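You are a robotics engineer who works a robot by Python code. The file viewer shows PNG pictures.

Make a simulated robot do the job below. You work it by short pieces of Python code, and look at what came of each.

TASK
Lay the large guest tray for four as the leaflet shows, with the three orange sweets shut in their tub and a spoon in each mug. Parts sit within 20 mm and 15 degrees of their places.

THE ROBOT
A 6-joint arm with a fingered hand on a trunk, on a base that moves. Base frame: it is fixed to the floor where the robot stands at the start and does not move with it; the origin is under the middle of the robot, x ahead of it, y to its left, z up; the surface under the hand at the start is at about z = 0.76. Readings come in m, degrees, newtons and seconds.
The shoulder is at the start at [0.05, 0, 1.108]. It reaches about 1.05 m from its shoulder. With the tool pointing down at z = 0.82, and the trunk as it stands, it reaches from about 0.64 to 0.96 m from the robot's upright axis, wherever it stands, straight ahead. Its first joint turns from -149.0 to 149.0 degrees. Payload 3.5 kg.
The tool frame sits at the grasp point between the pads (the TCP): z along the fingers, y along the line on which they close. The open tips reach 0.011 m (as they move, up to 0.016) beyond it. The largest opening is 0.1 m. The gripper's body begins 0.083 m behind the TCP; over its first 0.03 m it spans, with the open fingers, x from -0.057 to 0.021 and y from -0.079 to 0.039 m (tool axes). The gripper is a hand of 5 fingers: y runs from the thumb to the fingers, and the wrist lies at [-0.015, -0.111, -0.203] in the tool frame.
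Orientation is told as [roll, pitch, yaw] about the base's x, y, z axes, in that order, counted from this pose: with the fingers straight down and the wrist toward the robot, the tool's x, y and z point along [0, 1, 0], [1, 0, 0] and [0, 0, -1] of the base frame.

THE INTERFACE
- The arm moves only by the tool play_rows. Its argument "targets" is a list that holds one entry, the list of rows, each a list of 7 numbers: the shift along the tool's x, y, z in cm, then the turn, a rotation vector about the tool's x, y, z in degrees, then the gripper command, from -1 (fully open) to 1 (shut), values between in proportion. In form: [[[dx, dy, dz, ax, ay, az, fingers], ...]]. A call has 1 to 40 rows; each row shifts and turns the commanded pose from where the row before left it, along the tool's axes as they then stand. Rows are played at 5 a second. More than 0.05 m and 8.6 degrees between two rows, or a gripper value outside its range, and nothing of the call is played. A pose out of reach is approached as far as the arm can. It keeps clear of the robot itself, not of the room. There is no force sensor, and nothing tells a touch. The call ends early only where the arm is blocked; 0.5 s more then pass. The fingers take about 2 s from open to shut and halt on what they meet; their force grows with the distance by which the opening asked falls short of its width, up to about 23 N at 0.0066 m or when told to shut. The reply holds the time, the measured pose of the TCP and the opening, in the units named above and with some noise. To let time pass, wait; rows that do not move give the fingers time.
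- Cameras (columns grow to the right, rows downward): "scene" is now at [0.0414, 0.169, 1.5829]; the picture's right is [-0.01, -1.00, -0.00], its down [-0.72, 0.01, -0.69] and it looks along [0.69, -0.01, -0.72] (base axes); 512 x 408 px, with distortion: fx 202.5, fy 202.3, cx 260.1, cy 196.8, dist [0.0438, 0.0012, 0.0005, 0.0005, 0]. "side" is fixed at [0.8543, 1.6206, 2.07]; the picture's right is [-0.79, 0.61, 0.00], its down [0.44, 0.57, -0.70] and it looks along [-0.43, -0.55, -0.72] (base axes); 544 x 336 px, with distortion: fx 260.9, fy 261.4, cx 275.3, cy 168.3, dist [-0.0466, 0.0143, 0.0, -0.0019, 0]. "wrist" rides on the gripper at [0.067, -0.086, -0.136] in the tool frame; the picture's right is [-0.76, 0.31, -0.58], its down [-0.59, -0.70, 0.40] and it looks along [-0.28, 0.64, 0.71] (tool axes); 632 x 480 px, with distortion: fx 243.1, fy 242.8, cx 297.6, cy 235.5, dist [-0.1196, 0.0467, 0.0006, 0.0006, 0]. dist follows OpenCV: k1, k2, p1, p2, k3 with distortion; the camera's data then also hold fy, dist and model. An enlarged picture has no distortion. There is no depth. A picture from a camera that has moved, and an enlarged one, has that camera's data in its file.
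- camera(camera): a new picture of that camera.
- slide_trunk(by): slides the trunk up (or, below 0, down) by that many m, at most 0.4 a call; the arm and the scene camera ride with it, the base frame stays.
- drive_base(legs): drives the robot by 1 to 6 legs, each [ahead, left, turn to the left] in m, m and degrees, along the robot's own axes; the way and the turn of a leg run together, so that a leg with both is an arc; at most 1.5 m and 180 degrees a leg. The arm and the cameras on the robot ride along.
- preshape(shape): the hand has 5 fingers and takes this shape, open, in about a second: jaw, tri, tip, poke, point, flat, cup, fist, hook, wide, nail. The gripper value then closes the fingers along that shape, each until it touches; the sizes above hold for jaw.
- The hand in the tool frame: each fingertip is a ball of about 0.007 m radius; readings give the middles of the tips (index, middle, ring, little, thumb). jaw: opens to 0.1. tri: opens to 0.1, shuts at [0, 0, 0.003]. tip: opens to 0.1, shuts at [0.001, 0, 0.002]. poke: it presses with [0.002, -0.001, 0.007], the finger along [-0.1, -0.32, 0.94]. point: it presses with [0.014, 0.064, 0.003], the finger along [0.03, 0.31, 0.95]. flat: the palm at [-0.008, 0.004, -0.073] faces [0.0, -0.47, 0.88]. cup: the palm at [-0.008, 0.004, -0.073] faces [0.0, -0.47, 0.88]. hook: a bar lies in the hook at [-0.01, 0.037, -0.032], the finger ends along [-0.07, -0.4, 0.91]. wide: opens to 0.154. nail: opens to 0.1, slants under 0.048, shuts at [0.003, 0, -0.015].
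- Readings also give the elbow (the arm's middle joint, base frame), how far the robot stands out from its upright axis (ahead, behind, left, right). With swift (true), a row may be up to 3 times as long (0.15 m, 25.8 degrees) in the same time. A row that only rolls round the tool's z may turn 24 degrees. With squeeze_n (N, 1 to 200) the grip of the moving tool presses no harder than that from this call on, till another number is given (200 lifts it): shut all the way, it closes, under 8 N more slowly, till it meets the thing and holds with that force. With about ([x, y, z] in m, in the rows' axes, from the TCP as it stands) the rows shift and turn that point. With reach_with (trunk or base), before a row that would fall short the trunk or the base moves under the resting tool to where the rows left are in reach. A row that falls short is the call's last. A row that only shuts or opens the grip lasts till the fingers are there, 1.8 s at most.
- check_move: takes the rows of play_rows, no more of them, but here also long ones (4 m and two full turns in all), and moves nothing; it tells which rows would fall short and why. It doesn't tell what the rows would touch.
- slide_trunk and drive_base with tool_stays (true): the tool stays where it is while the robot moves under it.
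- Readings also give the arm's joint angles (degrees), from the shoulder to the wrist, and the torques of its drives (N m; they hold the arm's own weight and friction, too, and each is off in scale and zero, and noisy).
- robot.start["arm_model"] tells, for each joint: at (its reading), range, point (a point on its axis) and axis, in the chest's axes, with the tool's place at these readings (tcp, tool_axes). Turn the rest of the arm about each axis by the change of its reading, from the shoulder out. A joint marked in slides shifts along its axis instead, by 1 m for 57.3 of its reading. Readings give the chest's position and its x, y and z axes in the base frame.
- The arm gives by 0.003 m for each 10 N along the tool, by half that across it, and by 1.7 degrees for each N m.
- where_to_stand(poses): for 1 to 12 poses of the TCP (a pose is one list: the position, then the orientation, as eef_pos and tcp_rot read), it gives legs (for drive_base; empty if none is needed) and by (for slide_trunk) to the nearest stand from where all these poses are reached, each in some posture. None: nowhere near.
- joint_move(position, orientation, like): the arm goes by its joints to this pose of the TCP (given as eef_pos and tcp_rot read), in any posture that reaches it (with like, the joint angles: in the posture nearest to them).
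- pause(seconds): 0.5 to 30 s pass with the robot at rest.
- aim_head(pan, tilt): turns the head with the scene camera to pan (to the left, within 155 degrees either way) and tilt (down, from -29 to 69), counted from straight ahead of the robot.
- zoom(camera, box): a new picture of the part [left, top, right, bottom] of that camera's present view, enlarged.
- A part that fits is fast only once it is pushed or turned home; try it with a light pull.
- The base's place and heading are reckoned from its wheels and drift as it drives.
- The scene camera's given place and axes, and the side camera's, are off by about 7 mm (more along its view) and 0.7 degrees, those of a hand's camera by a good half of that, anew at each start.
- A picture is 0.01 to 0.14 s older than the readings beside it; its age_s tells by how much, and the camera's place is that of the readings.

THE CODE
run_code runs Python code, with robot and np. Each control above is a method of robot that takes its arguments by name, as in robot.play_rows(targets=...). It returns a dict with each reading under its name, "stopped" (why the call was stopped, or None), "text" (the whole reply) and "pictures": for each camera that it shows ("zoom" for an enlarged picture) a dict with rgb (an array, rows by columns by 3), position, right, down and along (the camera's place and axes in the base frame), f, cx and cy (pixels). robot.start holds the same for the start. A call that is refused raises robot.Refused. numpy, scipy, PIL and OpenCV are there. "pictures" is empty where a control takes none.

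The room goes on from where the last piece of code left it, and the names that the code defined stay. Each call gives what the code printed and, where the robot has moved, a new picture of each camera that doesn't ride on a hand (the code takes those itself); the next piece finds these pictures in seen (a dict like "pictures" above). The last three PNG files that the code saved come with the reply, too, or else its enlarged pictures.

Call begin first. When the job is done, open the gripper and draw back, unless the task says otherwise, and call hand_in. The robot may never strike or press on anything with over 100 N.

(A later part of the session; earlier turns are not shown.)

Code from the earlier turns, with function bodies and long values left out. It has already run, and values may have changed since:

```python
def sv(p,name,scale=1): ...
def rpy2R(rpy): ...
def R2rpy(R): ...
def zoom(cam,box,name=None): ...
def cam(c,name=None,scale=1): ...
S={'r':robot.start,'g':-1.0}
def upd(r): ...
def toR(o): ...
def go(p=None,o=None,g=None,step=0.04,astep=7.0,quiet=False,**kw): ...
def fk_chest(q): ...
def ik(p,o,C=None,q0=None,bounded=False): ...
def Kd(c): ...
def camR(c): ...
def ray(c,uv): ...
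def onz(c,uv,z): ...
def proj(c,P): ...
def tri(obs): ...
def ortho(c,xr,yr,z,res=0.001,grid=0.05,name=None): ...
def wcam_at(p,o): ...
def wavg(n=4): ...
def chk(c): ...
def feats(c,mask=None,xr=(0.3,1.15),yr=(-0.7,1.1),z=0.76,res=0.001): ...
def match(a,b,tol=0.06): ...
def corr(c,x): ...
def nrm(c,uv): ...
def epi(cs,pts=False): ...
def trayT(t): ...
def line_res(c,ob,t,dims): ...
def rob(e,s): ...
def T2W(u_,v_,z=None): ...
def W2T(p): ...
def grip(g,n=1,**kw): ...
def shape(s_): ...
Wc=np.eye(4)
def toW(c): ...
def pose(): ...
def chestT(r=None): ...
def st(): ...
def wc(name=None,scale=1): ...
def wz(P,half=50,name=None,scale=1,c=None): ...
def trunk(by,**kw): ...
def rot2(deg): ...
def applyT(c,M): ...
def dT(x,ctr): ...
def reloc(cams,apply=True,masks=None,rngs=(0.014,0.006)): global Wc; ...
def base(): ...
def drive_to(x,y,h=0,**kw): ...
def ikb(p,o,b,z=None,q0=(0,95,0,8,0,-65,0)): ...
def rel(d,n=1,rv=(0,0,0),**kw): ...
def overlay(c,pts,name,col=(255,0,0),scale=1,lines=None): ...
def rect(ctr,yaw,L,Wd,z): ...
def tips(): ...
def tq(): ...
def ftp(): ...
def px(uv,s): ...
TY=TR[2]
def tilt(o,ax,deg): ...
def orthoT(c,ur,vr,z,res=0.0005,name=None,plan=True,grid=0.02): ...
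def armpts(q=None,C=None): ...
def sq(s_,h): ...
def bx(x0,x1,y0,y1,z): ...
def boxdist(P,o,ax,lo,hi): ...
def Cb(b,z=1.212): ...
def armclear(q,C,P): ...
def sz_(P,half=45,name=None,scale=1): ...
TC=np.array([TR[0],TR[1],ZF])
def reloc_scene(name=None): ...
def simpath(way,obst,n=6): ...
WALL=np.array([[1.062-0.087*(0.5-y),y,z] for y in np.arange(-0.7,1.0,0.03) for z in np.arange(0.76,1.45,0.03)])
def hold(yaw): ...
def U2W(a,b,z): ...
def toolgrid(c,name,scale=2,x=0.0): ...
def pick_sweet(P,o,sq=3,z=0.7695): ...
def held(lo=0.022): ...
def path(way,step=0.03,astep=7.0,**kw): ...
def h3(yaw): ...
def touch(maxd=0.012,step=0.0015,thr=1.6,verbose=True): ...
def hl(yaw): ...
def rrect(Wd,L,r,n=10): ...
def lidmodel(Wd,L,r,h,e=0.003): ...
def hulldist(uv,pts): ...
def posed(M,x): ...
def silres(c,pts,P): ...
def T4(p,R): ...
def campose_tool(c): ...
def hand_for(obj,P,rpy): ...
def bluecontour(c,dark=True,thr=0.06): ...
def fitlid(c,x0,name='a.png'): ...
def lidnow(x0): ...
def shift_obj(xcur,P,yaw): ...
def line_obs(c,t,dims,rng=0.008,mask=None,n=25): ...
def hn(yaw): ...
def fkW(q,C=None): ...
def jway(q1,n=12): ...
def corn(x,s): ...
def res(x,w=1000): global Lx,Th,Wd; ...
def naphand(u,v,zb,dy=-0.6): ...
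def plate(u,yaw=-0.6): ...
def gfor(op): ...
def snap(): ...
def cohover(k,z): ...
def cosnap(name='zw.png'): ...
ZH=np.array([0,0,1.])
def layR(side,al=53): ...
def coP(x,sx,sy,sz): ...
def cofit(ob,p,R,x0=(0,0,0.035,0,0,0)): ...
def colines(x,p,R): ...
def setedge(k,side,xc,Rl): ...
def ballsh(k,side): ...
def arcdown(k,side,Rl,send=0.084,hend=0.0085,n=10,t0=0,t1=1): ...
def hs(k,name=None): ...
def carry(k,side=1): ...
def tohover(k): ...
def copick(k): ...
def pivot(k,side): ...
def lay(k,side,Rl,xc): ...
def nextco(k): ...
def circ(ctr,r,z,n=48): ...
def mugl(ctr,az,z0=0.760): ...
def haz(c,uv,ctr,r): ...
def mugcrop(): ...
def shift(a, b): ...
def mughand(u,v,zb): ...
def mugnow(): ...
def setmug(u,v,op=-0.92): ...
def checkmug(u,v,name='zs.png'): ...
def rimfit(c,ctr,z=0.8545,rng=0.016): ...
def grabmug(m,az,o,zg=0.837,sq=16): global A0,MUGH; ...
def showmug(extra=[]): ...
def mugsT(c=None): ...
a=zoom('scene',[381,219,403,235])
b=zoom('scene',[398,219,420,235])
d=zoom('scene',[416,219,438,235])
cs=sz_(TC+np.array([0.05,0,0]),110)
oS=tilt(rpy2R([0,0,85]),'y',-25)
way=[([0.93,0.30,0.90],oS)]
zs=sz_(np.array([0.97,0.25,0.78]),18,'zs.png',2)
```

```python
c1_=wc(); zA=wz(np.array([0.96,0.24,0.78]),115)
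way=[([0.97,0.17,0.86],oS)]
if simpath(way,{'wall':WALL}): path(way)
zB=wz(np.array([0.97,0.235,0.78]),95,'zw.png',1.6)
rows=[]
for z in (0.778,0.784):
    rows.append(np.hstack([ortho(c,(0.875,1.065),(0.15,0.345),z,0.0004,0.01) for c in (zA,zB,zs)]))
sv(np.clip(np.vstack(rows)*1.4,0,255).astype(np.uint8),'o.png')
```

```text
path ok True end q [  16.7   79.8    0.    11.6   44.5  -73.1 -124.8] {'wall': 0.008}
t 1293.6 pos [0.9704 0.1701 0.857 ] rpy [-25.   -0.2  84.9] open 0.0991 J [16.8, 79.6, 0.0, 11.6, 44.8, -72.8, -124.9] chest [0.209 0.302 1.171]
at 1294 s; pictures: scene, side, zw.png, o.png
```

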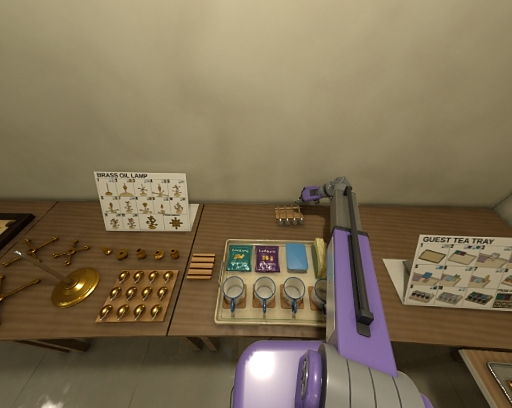

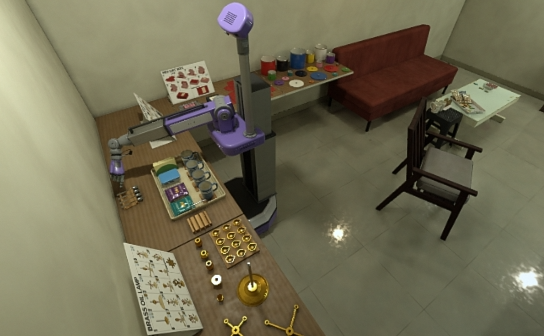

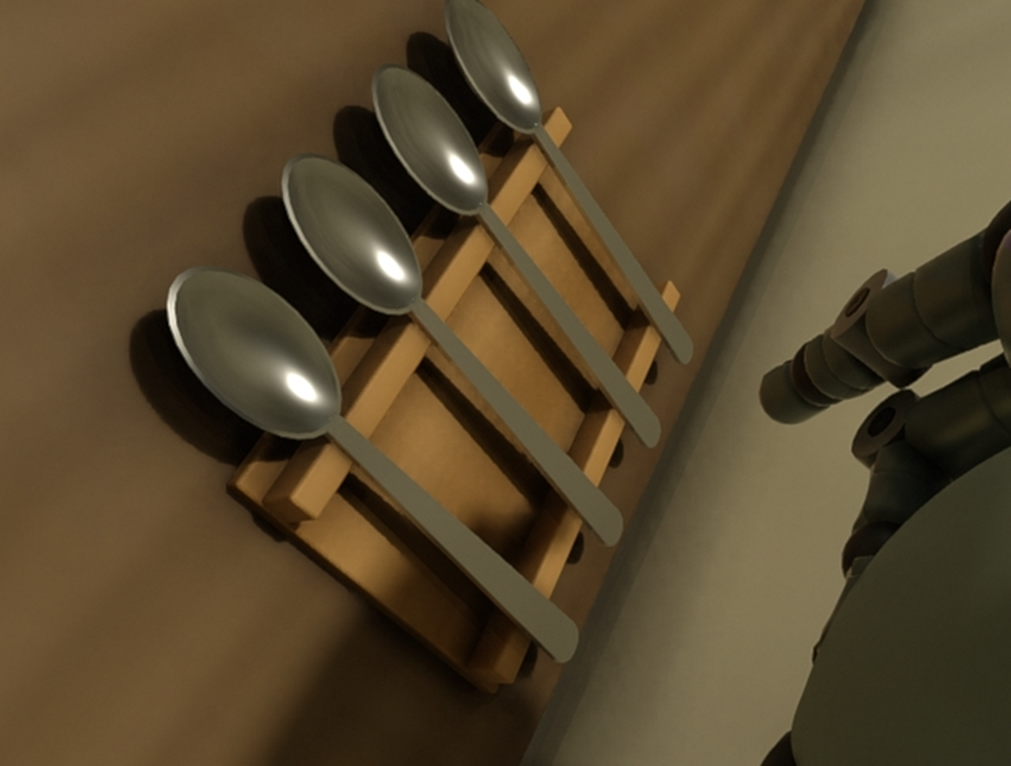

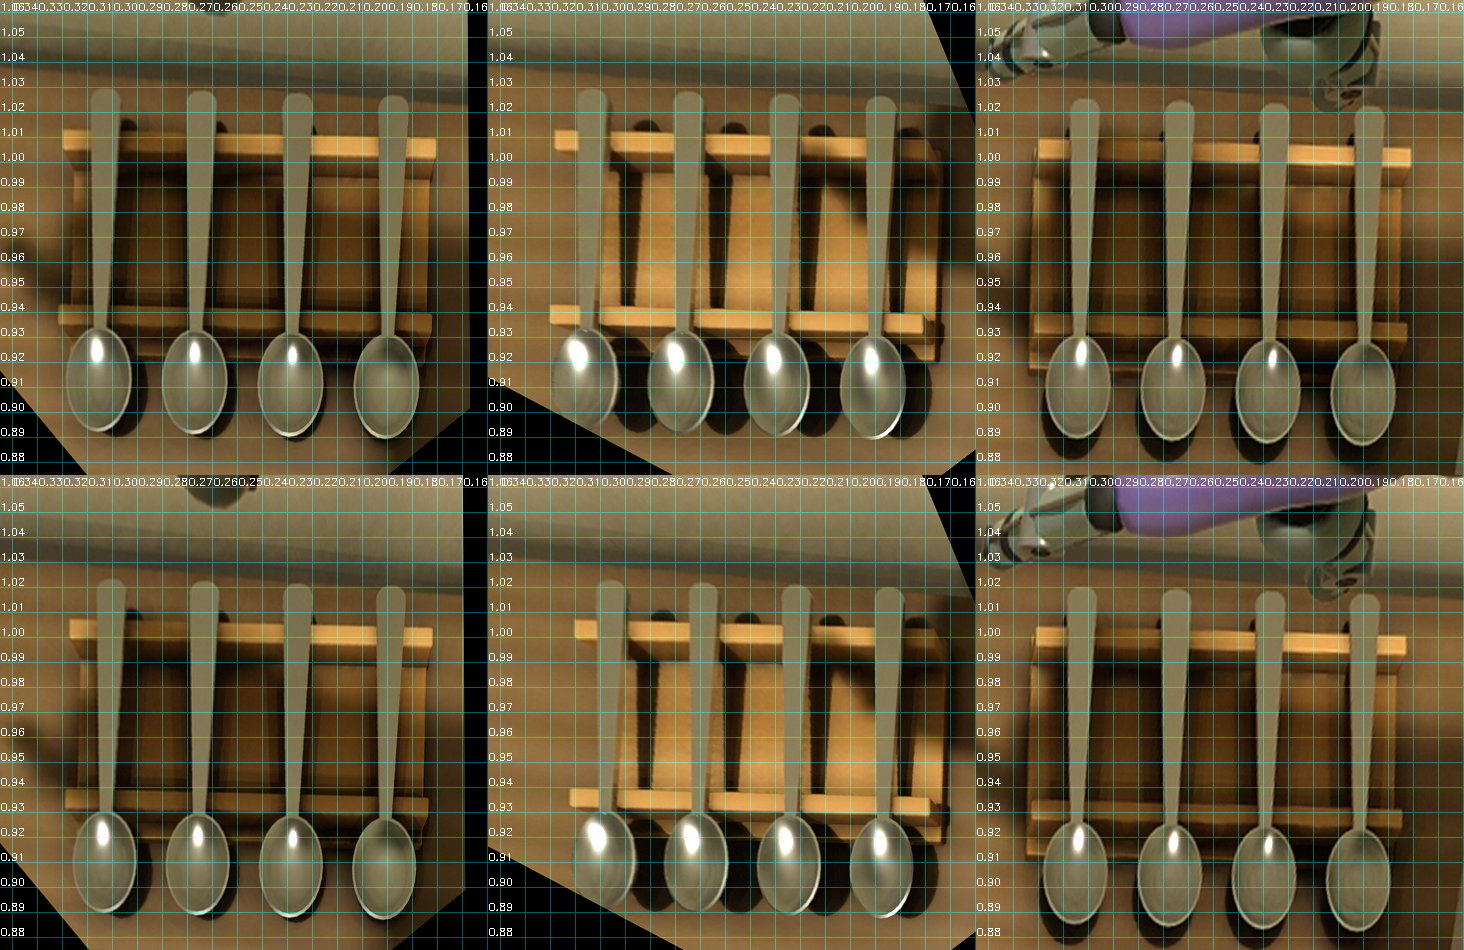

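```python
SE=[(1.029,0.3028),(1.0283,0.2644),(1.0273,0.226),(1.0263,0.1876)]; SA=-1.6
sd_=np.array([np.cos(np.radians(SA)),np.sin(np.radians(SA)),0]); sn_=np.array([-sd_[1],sd_[0],0])
# spoon outline in its own frame: x from the handle's end (0) toward the bowl (negative), y across
t=np.linspace(0,2*np.pi,20)
SO=np.array([(0,0.004),(-0.004,0.006),(-0.096,0.003)]+[(-0.1165+0.0205*np.cos(a),0.013*np.sin(a)) for a in t[1:-1]]+[(-0.096,-0.003),(-0.004,-0.006),(0,-0.004)])
def spl(k,z=0.7785): return np.array([np.array([*SE[k],z])+sd_*a+sn_*b for a,b in SO])
oS=tilt(rpy2R([0,0,90+SA]),'y',-15)
def spgrip(k,dz=0.0,s=0.0365): return np.array([*SE[k],0.7765+dz])-sd_*s-oS@np.array([0.0005,0,0.003])
grip(gfor(0.021),1,squeeze_n=12); grip(gfor(0.021),1); print(S['r']['opening'],S['r']['fingertips'])
way=[(spgrip(0,0.06),oS),(spgrip(0,0.016),oS,0.012)]
if simpath([w[:2] for w in way],{'wall':WALL}): path(way)
def spsnap(name='zw.png',lines=None,half=75):
    p,R=pose(); zw=wz(p+R@np.array([0.02,0,0.012]),half); overlay(zw,[],name,scale=1.5,lines=lines); return zw
zw=spsnap(lines=[spl(k) for k in range(4)])
zs=sz_(np.array([0.97,0.29,0.80]),18); overlay(zs,[],'zs.png',scale=1.8,lines=[spl(k) for k in range(4)]);
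print(tips()[[0,4]].round(4))
```

```text
0.0242 [[0.0006, 0.0171, 0.0028], [-0.0087, -0.0114, -0.0317], [-0.0229, -0.0168, -0.0411], [-0.0325, -0.0153, -0.0484], [0.0, -0.019, 0.0033]]
path ok True end q [   5.    75.9    0.    13.9   41.   -71.6 -114. ] {'wall': -0.004}
t 1298.9 pos [0.9919 0.3042 0.797 ] rpy [-14.9   0.2  88.6] open 0.0249 J [5.0, 76.1, 0.0, 13.8, 40.8, -71.9, -113.9] chest [0.21  0.302 1.171]
[[0.9925 0.3212 0.7941]
 [0.9923 0.2851 0.7939]]
at 1299 s; pictures: scene, side, zw.png, zs.png
```

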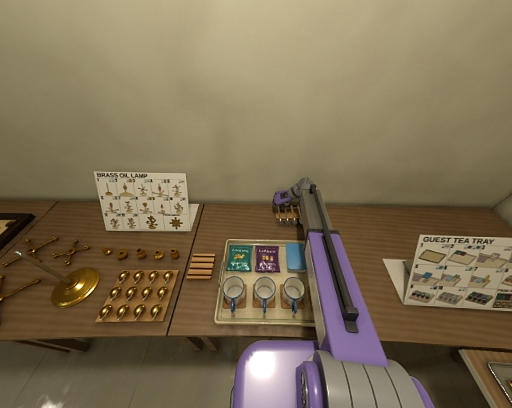

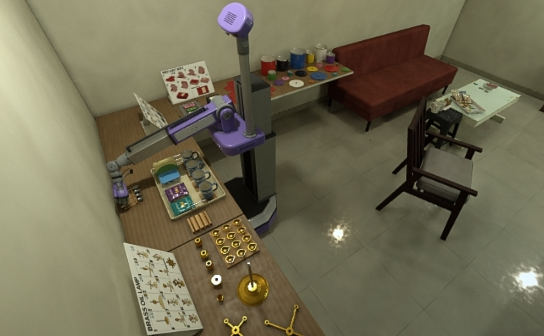

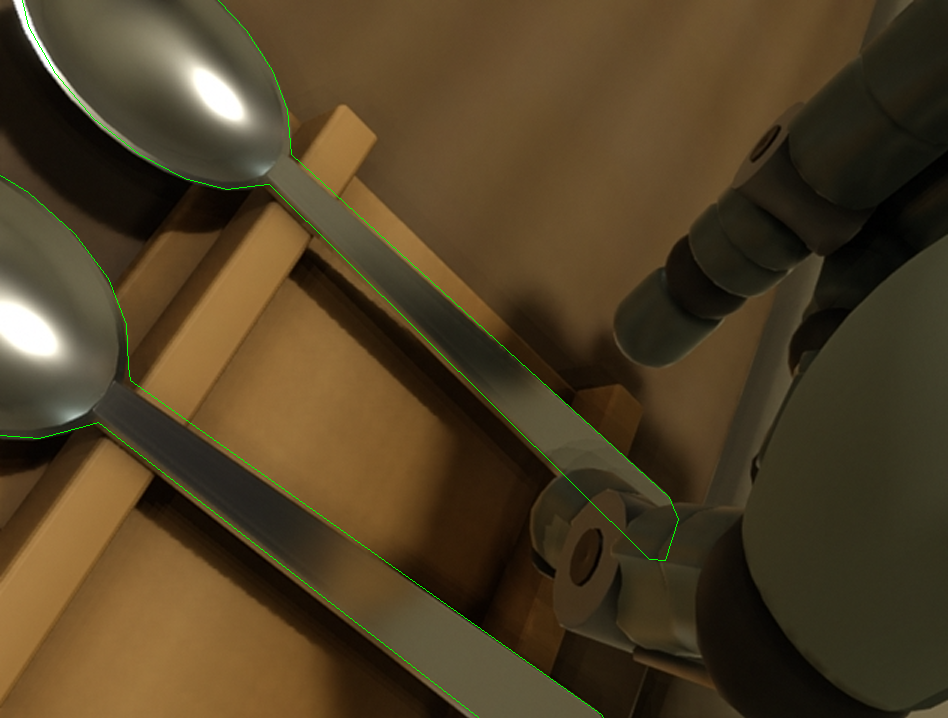

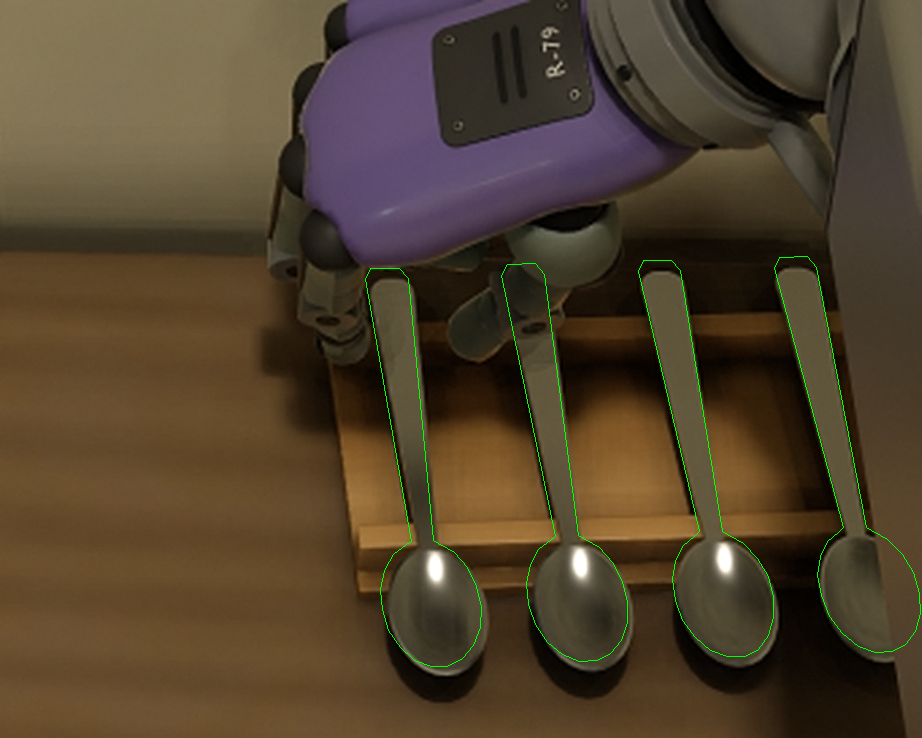

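```python
go(spgrip(0,0.005),oS,step=0.004); go(spgrip(0,0.0),oS,step=0.002); print(tips()[[0,4]].round(4),S['r']['joint torques'])
z0=spsnap('zw0.png')
grip(1,1,squeeze_n=6); grip(1,1); print(S['r']['time'],S['r']['opening'],S['r']['fingertips'][0],S['r']['fingertips'][4])
z1=spsnap('zw1.png')
zs=sz_(np.array([0.97,0.29,0.80]),18,'zs.png',1.8)
```

```text
t 1300.0 pos [0.9915 0.3048 0.7855] rpy [-14.7  -0.2  88.4] open 0.0249 J [5.1, 75.2, 0.0, 14.1, 41.4, -71.4, -114.6] chest [0.21  0.302 1.171]
t 1301.1 pos [0.9934 0.3038 0.7795] rpy [-15.2  -0.1  88.6] open 0.0249 J [5.2, 74.7, 0.0, 14.2, 41.6, -70.8, -115.3] chest [0.21  0.302 1.171]
[[0.994  0.3209 0.7767]
 [0.9938 0.2848 0.7763]] [0.08, 13.82, 0.52, -9.27, 1.06, 0.06, -0.05]
1303.6 0.0094 [0.0006, 0.0128, 0.0025] [0.0, -0.0077, 0.0029]
at 1304 s; pictures: scene, side, zw0.png, zw1.png, zs.png
```

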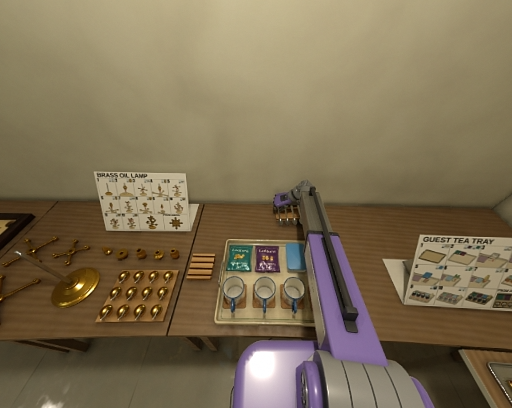

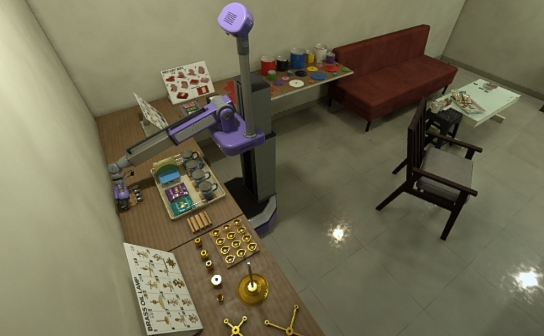

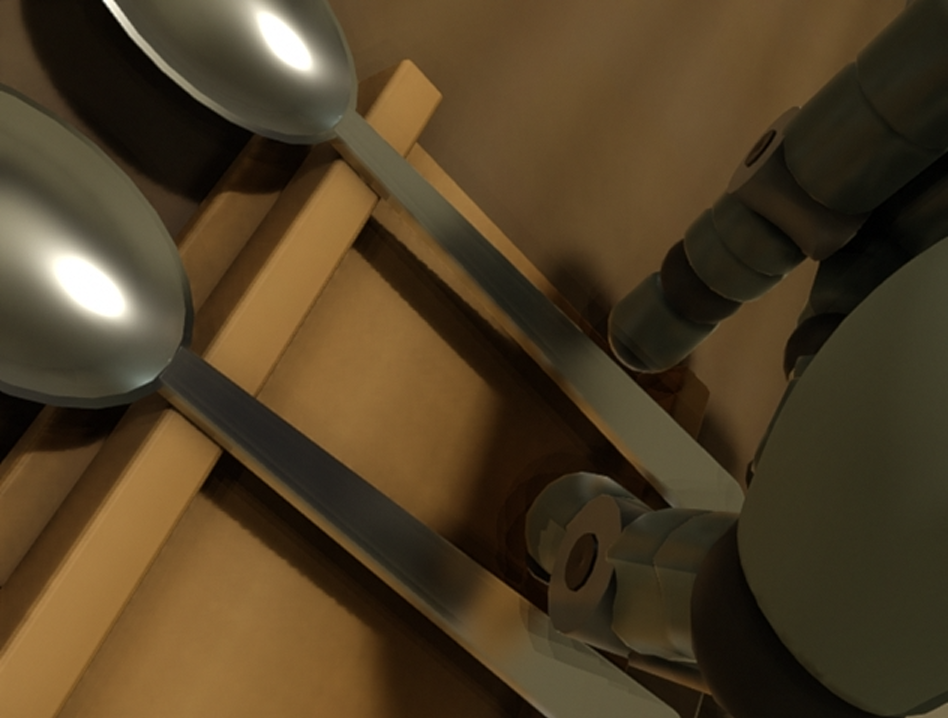

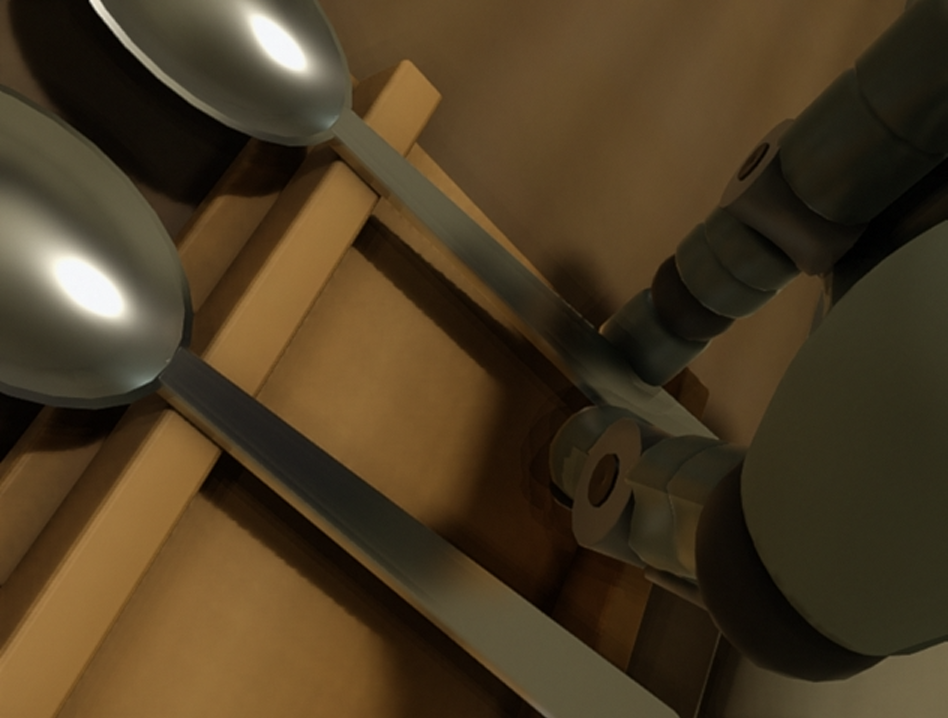

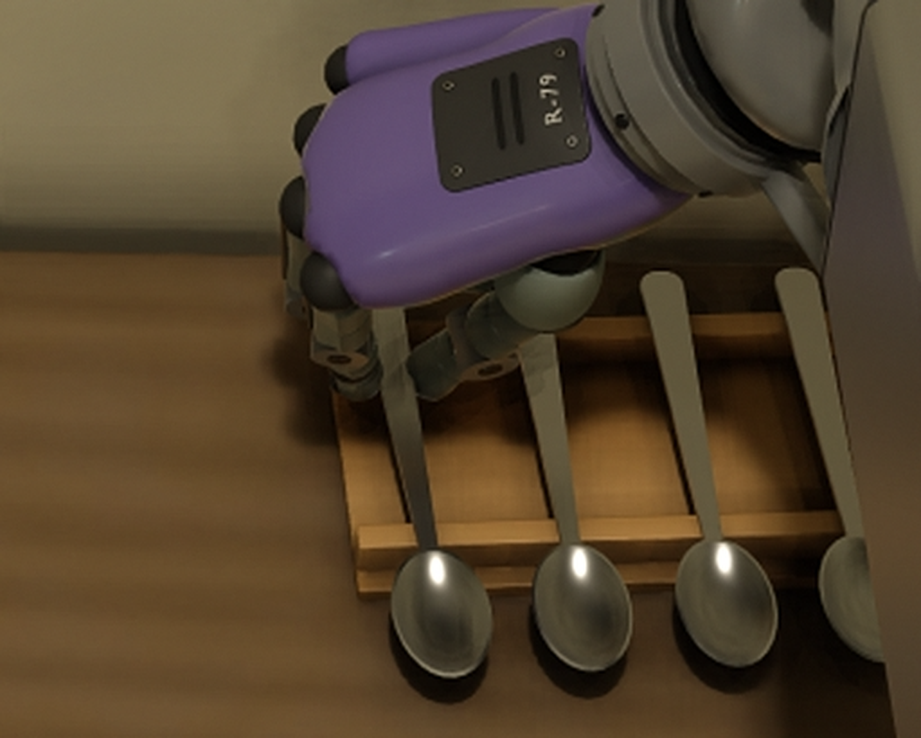

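```python
rel([0,0,0.012],3); z1=spsnap('zw0.png',half=85); print(S['r']['time'],S['r']['opening'])
upd(robot.pause(seconds=3)); z2=spsnap('zw1.png',half=85); print(S['r']['time'],S['r']['opening'],S['r']['fingertips'][0],S['r']['fingertips'][4])
zs=sz_(np.array([0.97,0.29,0.80]),18,'zs.png',1.8)
```

```text
1304.7 0.0093
1307.7 0.0123 [0.0006, 0.0128, 0.0025] [-0.0001, -0.0072, 0.0018]
at 1308 s; pictures: scene, side, zw0.png, zw1.png, zs.png
```

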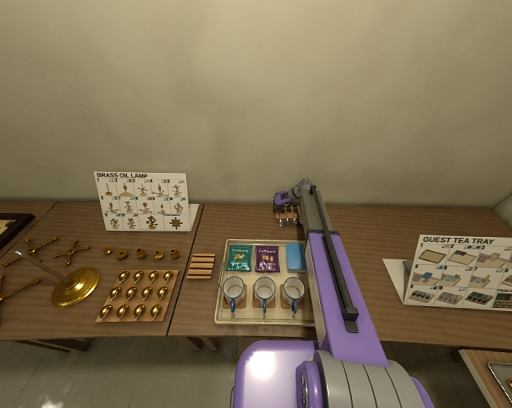

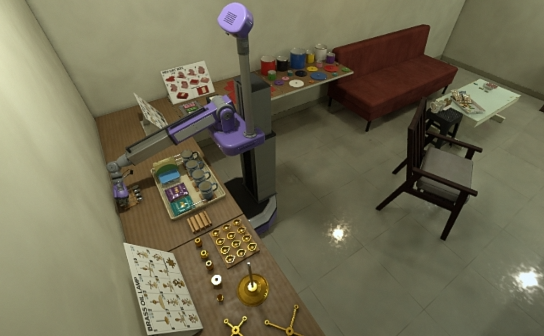

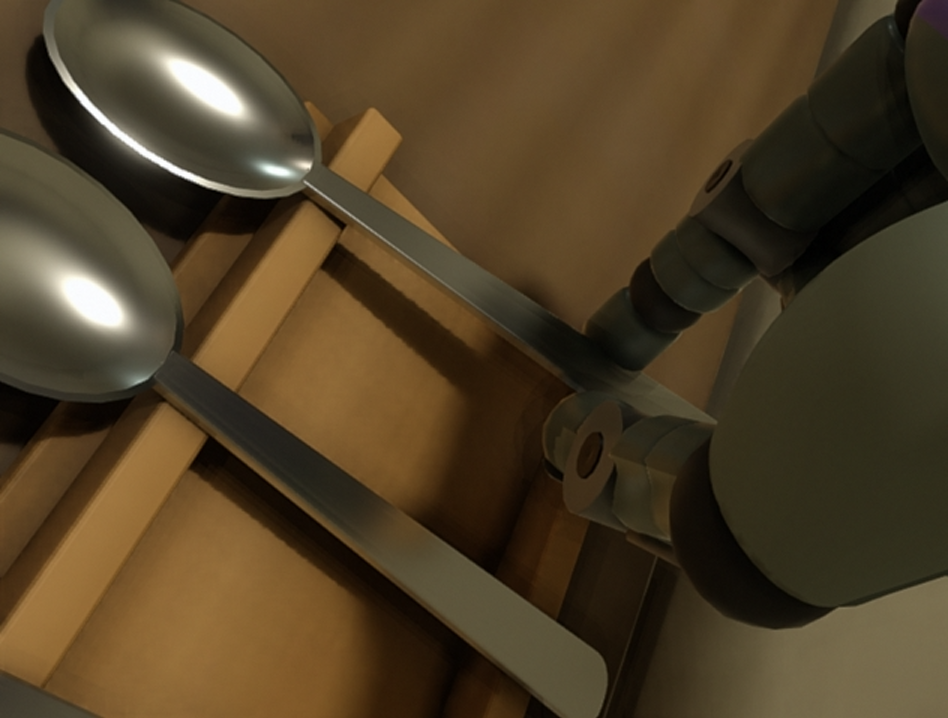

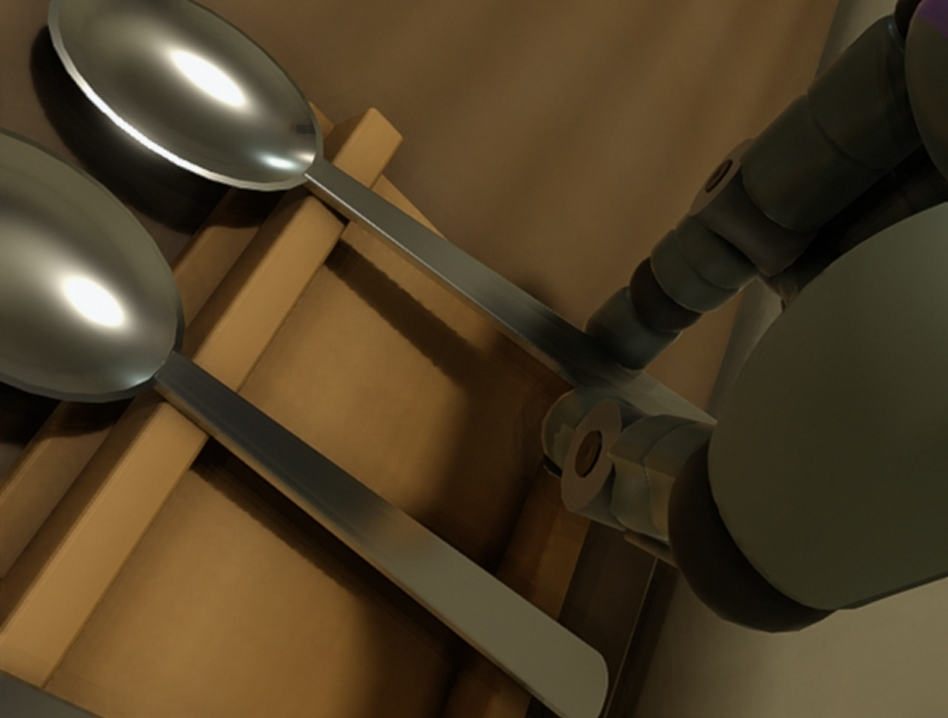

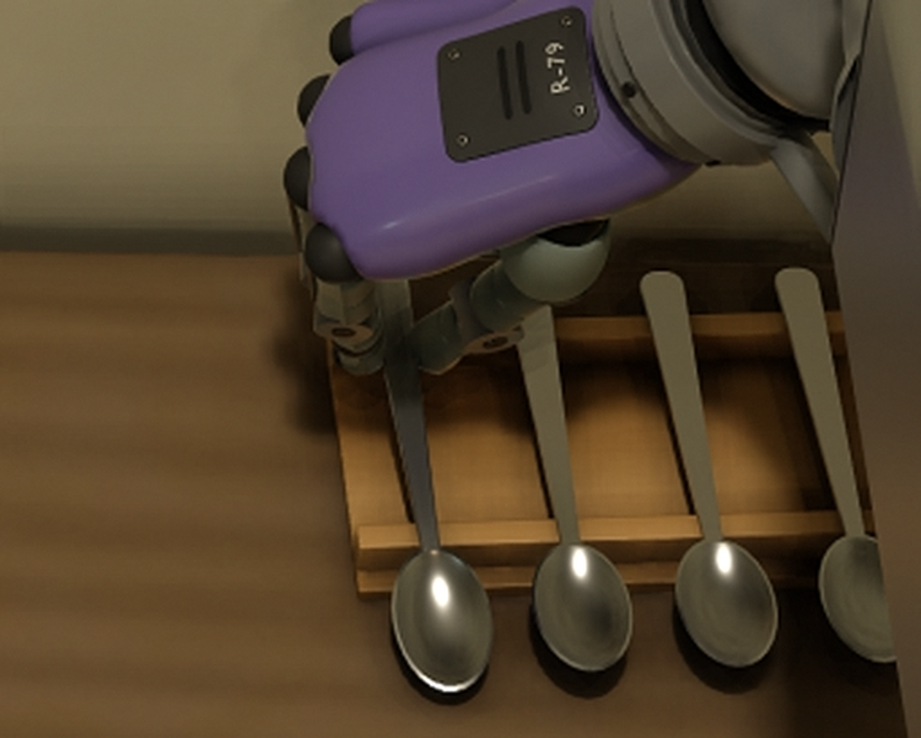

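```python
def sparc(k,angs,r=0.099):
    T0=np.array([*SE[k],0.762])-sd_*0.137
    return [(T0+sd_*r*np.cos(np.radians(a))+ZH*r*np.sin(np.radians(a))-oS@np.array([0.0005,0,0.003]),oS) for a in angs]
path(sparc(0,(25,35,45,55)),step=0.012)
z1=spsnap('zw0.png',half=100); print(S['r']['opening'],S['r']['fingertips'][0],S['r']['fingertips'][4])
zs=sz_(np.array([0.94,0.29,0.80]),18,'zs.png',1.8)
z3=zoom('side',[105,165,165,220]); sv(z3,'z3.png',1.6)
```

```text
t 1309.7 pos [0.9478 0.3055 0.8475] rpy [-15.2   0.4  88.6] open 0.0122 J [5.5, 79.4, 0.0, 10.7, 40.1, -74.4, -112.3] chest [0.209 0.302 1.171]
0.0122 [0.0006, 0.0128, 0.0025] [-0.0001, -0.0072, 0.0018]
at 1310 s; pictures: scene, side, zw0.png, zs.png, z3.png
```

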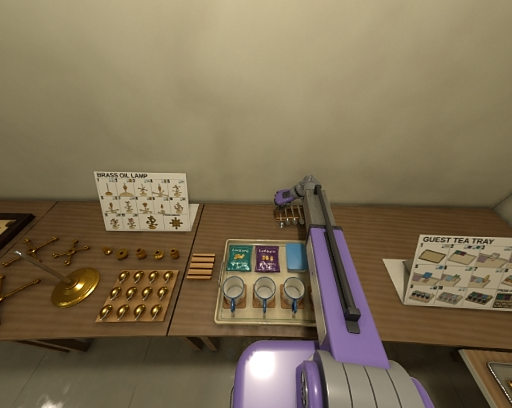

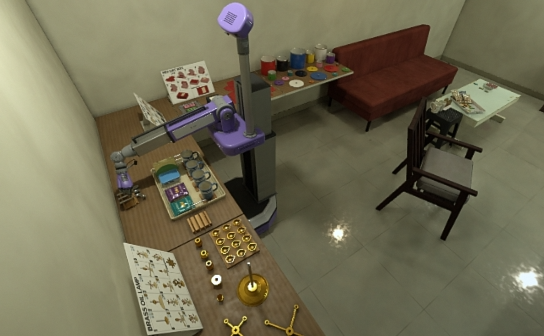

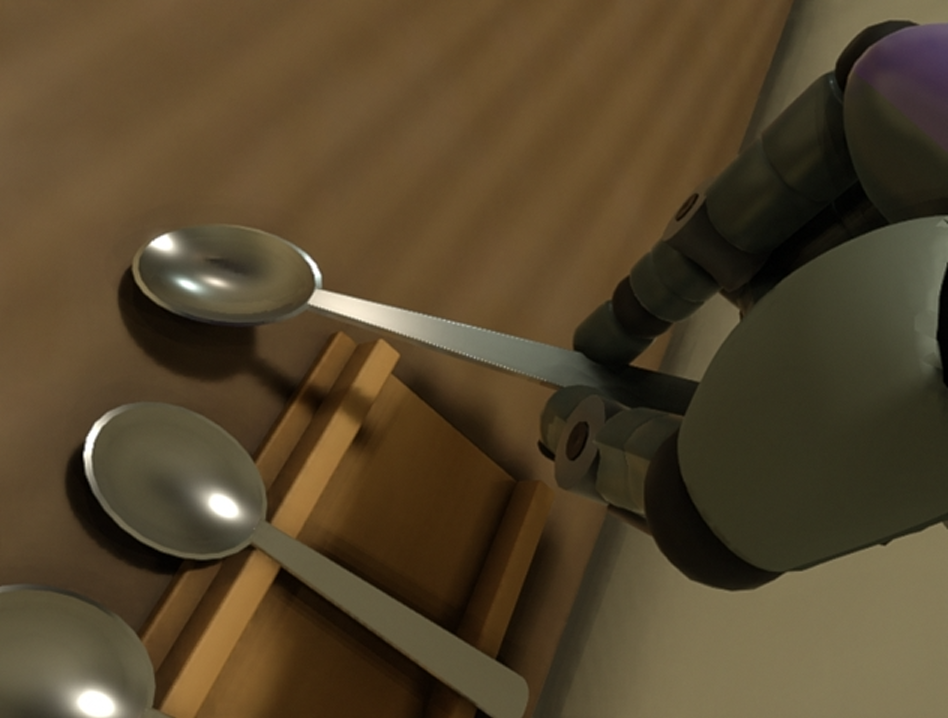

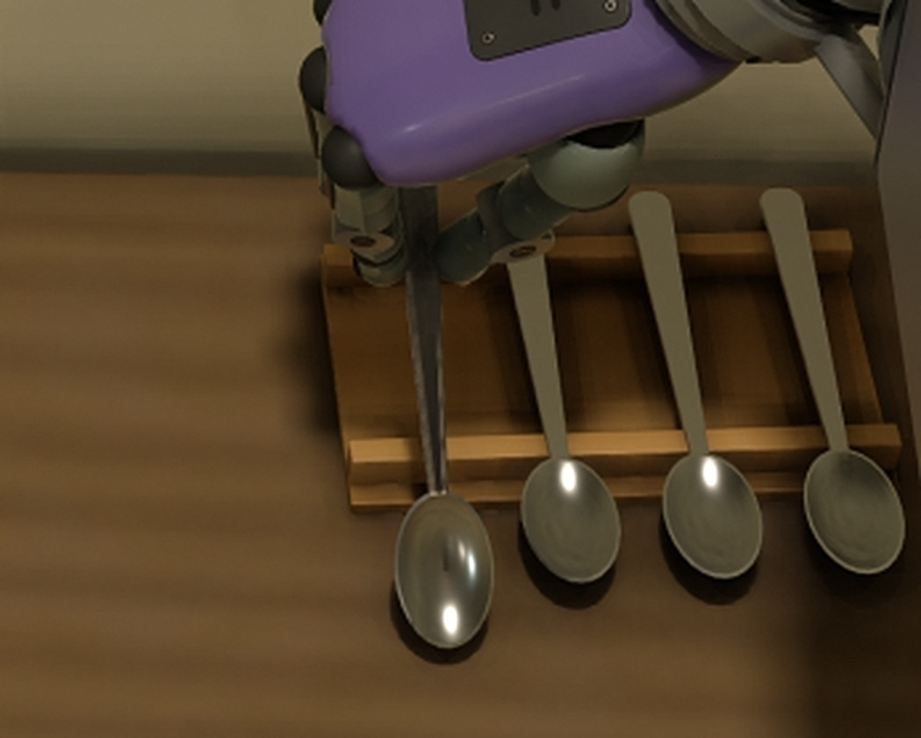

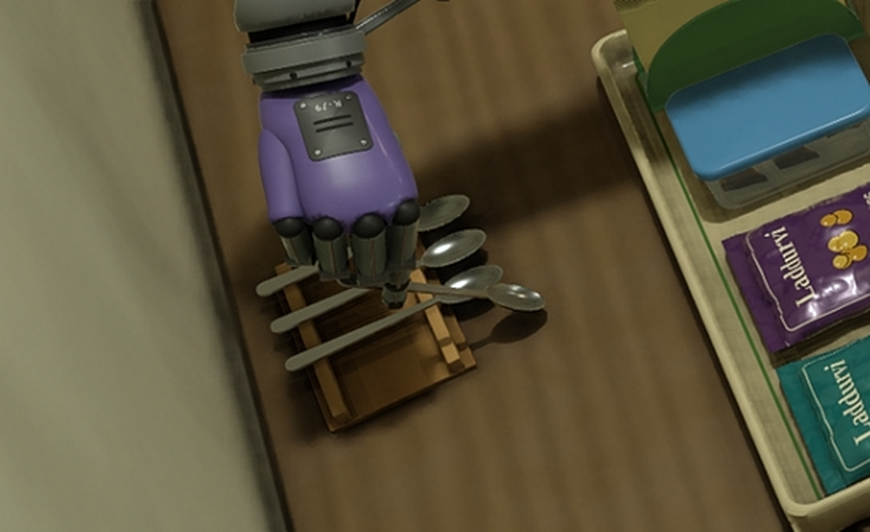

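```python
path(sparc(0,(62,68)),step=0.012); rel([0,0,0.025],3)
def spfit(zs,uvs,sc_s,zw,uvw,sc_w):
    return tri([(zs,px(uvs,sc_s)),(zw,px(uvw,sc_w))])
z1=spsnap('zw0.png',half=100); print(S['r']['time'],S['r']['opening'],S['r']['fingertips'][0],S['r']['fingertips'][4]); st()
p,R=pose(); zs=sz_(p+[-0.01,0,-0.04],18,'zs.png',1.8)
z3=zoom('side',[105,165,165,220]); sv(z3,'z3.png',1.6)
```

```text
t 1310.5 pos [0.9294 0.3065 0.8557] rpy [-14.8  -0.1  88.5] open 0.0122 J [5.8, 79.8, 0.0, 9.7, 40.4, -75.4, -112.0] chest [0.209 0.302 1.171]
1311.5 0.0122 [0.0006, 0.0128, 0.0025] [-0.0001, -0.0072, 0.0018]
t 1311.5 pos [0.9278 0.3055 0.883 ] rpy [-14.7  -0.2  88.5] open 0.0122 J [5.9, 82.1, 0.0, 9.4, 40.0, -77.2, -110.5] chest [0.209 0.302 1.171]
at 1312 s; pictures: scene, side, zw0.png, zs.png, z3.png
```

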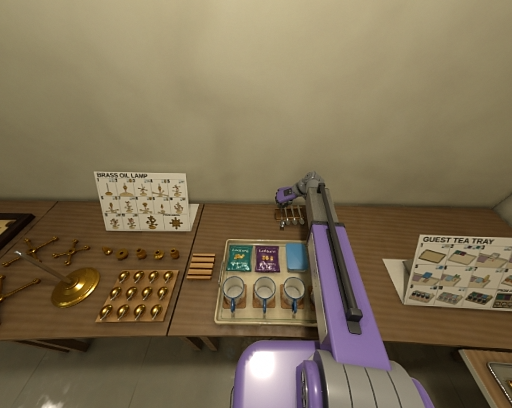

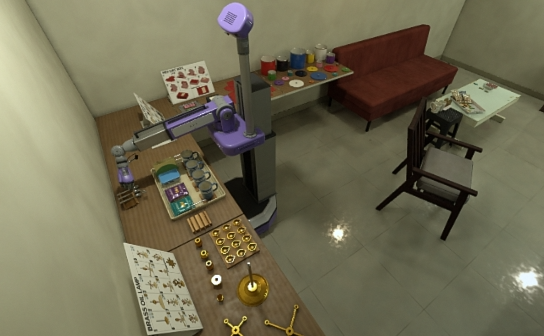

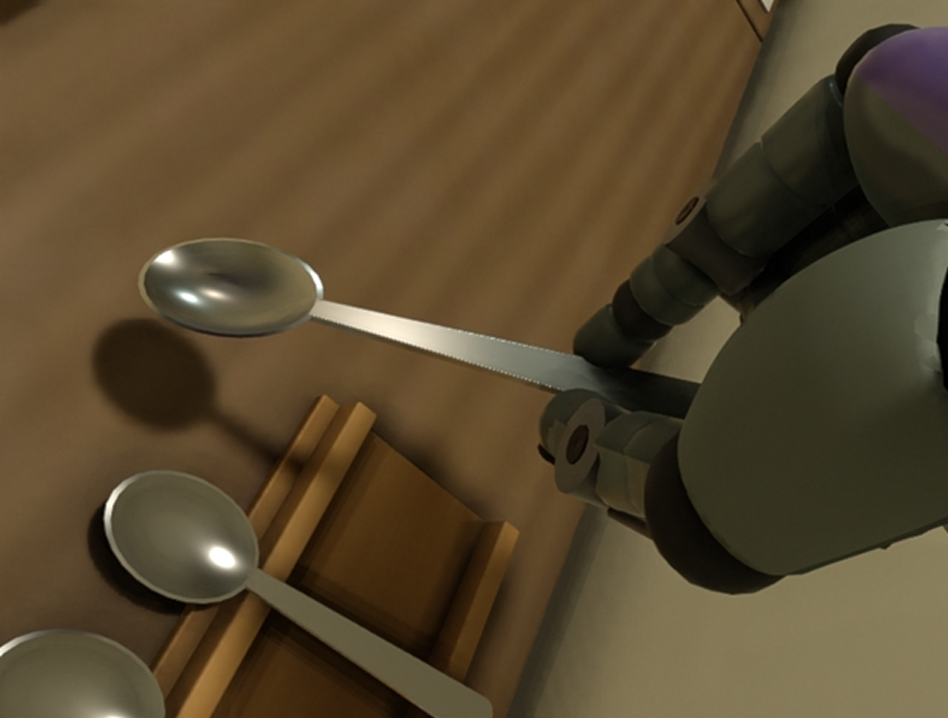

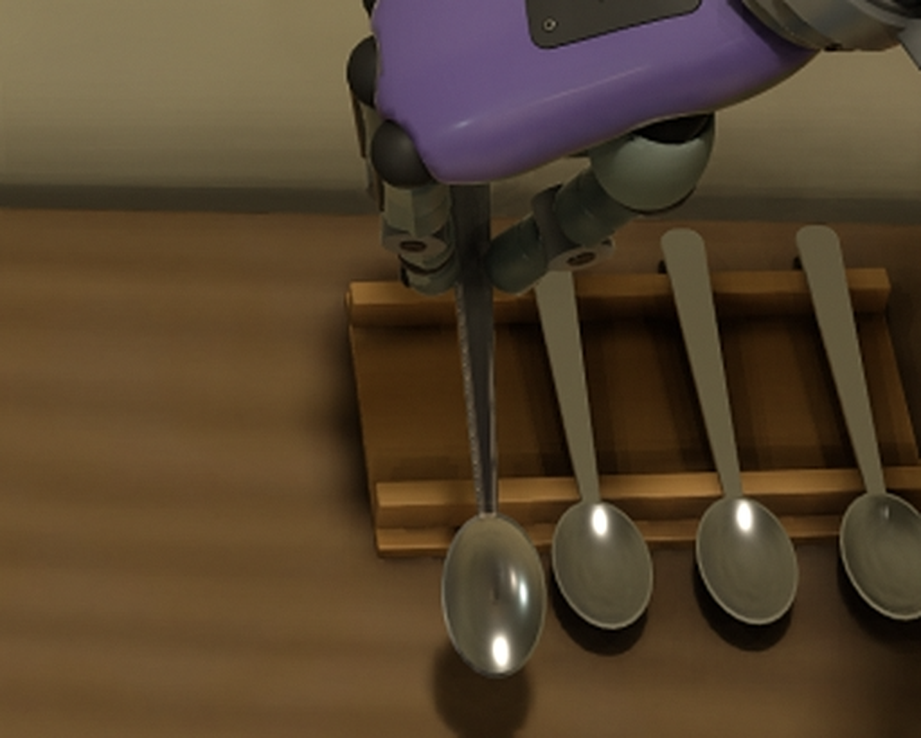

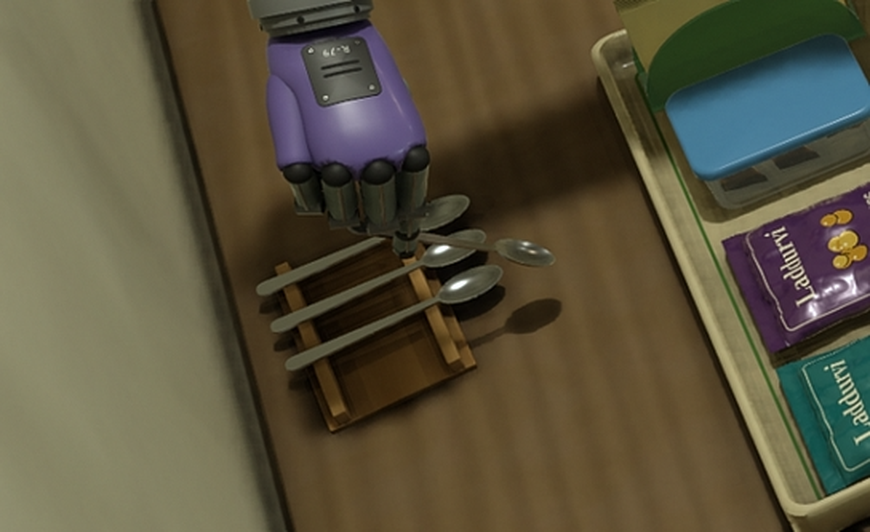

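```python
def sptool(zw,uv,sc,L=0.1005):
    # tip in the tool frame from the wrist view alone: on a sphere about the pinch
    p,R=pose(); g=p+R@np.array([0.0003,0.002,0.0025]); v=ray(zw,px(uv,sc))[0]; o=np.array(zw['position']); b=v@(g-o); d=b*b-((g-o)@(g-o)-L*L)
    return R.T@(o+v*(b+np.sqrt(d))-p)
p,R=pose()
T,e=tri([(zs,px((500,676),1.8)),(z1,px((139,275),1.5))]); N,e2=tri([(zs,px((487,515),1.8)),(z1,px((320,311),1.5))])
print(T.round(4),e,N.round(4),e2); tt=R.T@(T-p); print('tip in tool',tt.round(4),np.linalg.norm(tt-[0,0.002,0.003]),'sphere',sptool(z1,(139,275),1.5).round(4))
d=T-(p+R@np.array([0,0.002,0.003])); print('angle below level',np.degrees(np.arctan2(-d[2],np.hypot(d[0],d[1]))))
```

```text
[0.8604 0.3028 0.8013] [0.0004, 0.0004] [0.8869 0.3056 0.8342] [0.0017, 0.0017]
tip in tool [ 0.0859 -0.0048  0.0619] 0.10434936346690832 sphere [ 0.085  -0.0072  0.0558]
angle below level 49.002519932508946
at 1312 s; pictures: none, as the robot has not moved
```

```python
MUGP={'c1':(-0.1718,-0.0755),'c2':(-0.0558,-0.0755),'c3':(0.054,-0.074),'c4':(0.1676,-0.078)}
def sppose(k,tt,ztip,th=65,dv=-0.022):
    # hand pose that puts the tip at dv from the mug's middle, the spoon th below level and pointing to the front
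    d=tt-np.array([0,0.002,0.003]); rel_=np.degrees(np.arctan2(d[2],d[0]))
    o=tilt(rpy2R([0,0,TY+90]),'y',-(th-rel_)); u,v=MUGP[k]
    return T2W(u,v+dv,ztip)-o@tt,o
tt=np.array([0.086,-0.005,0.061])
p1,o1=sppose('c1',tt,0.885); print(p1,R2rpy(o1))
p,R=pose(); go([p[0]-0.01,p[1]+0.05,p1[2]],o1,step=0.03,astep=5)
upd(robot.drive_base(legs=[[-0.32,0,0]])); st()
cs=sz_(TC+np.array([0.05,0,0]),80); reloc([cs,wc()])
p1,o1=sppose('c1',tt,0.885); go(p1,o1,step=0.03)
z1=spsnap('zw0.png',half=110); p,R=pose(); zs=sz_(p+[-0.02,0,-0.08],22,'zs.png',1.8)
print(S['r']['opening'],rimfit(zs,T2W(*MUGP['c1'],0),0.8675,0.008),T2W(*MUGP['c1'],0))
```

```text
[0.5805 0.5413 0.9816] [-31.0035   0.      85.0238]
t 1312.8 pos [0.9179 0.3552 0.98  ] rpy [-30.9   0.   85.1] open 0.0122 J [1.2, 89.1, 0.0, 4.6, 41.5, -65.0, -110.4] chest [0.209 0.302 1.171]
t 1315.2 pos [0.5936 0.3749 0.9803] rpy [-31.1   0.1  84.4] open 0.0044 J [1.1, 89.1, 0.0, 4.5, 41.5, -64.4, -110.2] chest [-0.116  0.325  1.172]
reloc [ 6.42 -2.85 -0.1 ] inliers R,L,back,front [0, 1, 1, 18] of 24 med 0.07
NOT APPLIED
t 1316.9 pos [0.581  0.5405 0.9806] rpy [-31.   0.  85.] open 0.0046 J [-15.9, 89.2, 0.0, 4.5, 33.9, -54.6, -94.9] chest [-0.116  0.326  1.172]
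0.0046 (array([0.5526, 0.5369]), 0.108) [0.5598 0.5381 0.    ]
at 1317 s; pictures: scene, side, zw0.png, zs.png
```

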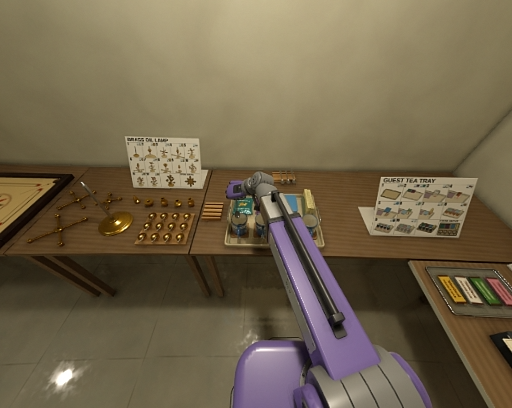

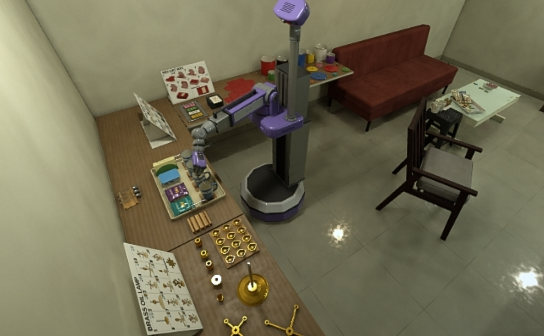

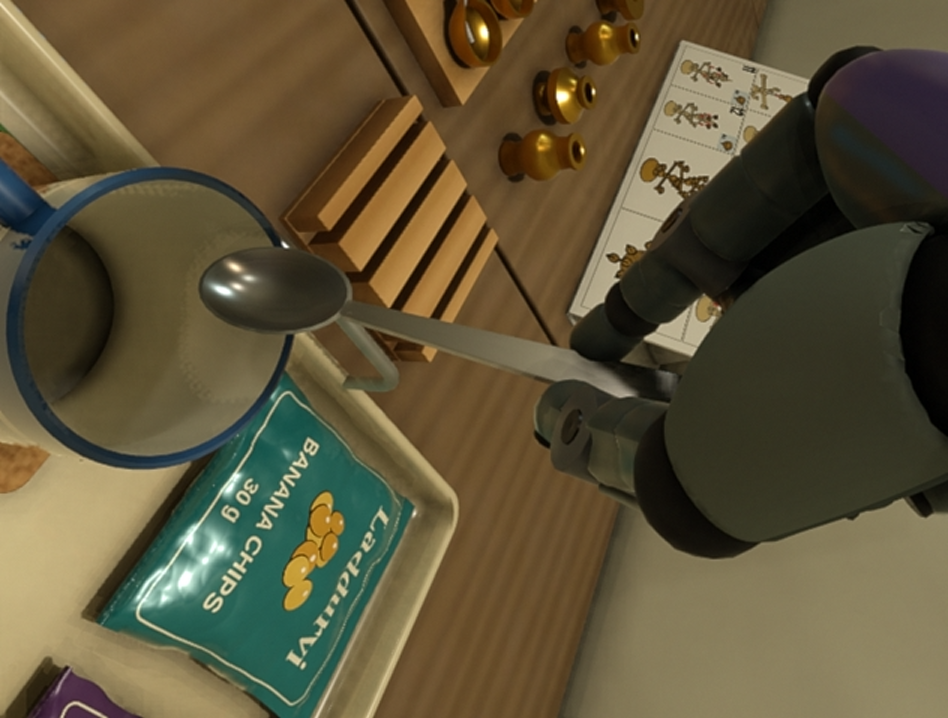

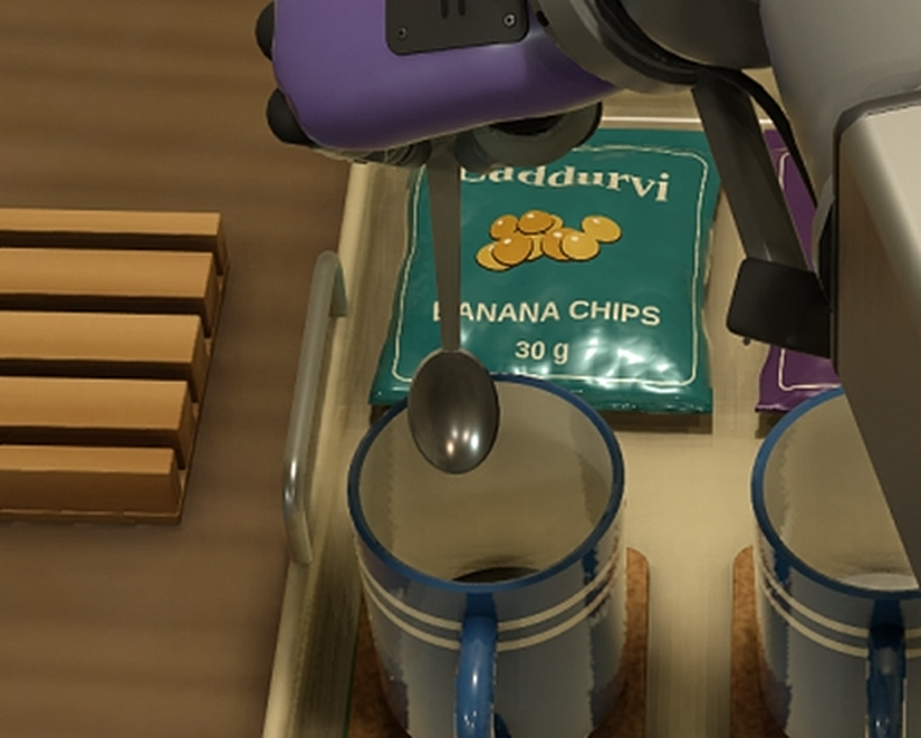

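```python
def shiftW(d):
    global Wc
    M=np.eye(4); M[:2,3]=d; Wc=M@Wc
def spmeasure(k,uvs,uvw,zs,z1):
    p,R=pose(); T,e=tri([(zs,px(uvs,1.8)),(z1,px(uvw,1.5))]); tt=R.T@(T-p); print('tip',tt.round(4),e,'len',np.linalg.norm(tt-[0,0.002,0.003]).round(4),'sphere',sptool(z1,uvw,1.5,0.104).round(4))
    m=T2W(*MUGP[k],0)[:2]; f,s=rimfit(z1,m,0.8675,0.012); fh,sh=rimfit(zs,m,0.8675,0.012); print('mug off wrist',(f-m).round(4),s,'head',(fh-m).round(4),sh)
    return tt,f-m,fh-m
tt,dw,dh=spmeasure('c1',(457,474),(199,287),zs,z1)
```

```text
tip [0.0818 0.0015 0.0732] [0.0009, 0.0009] len 0.1078 sphere [ 0.0807 -0.      0.0684]
mug off wrist [-0.0064  0.0016] 0.106 head [-0.0072 -0.0012] 0.108
at 1317 s; pictures: none, as the robot has not moved
```

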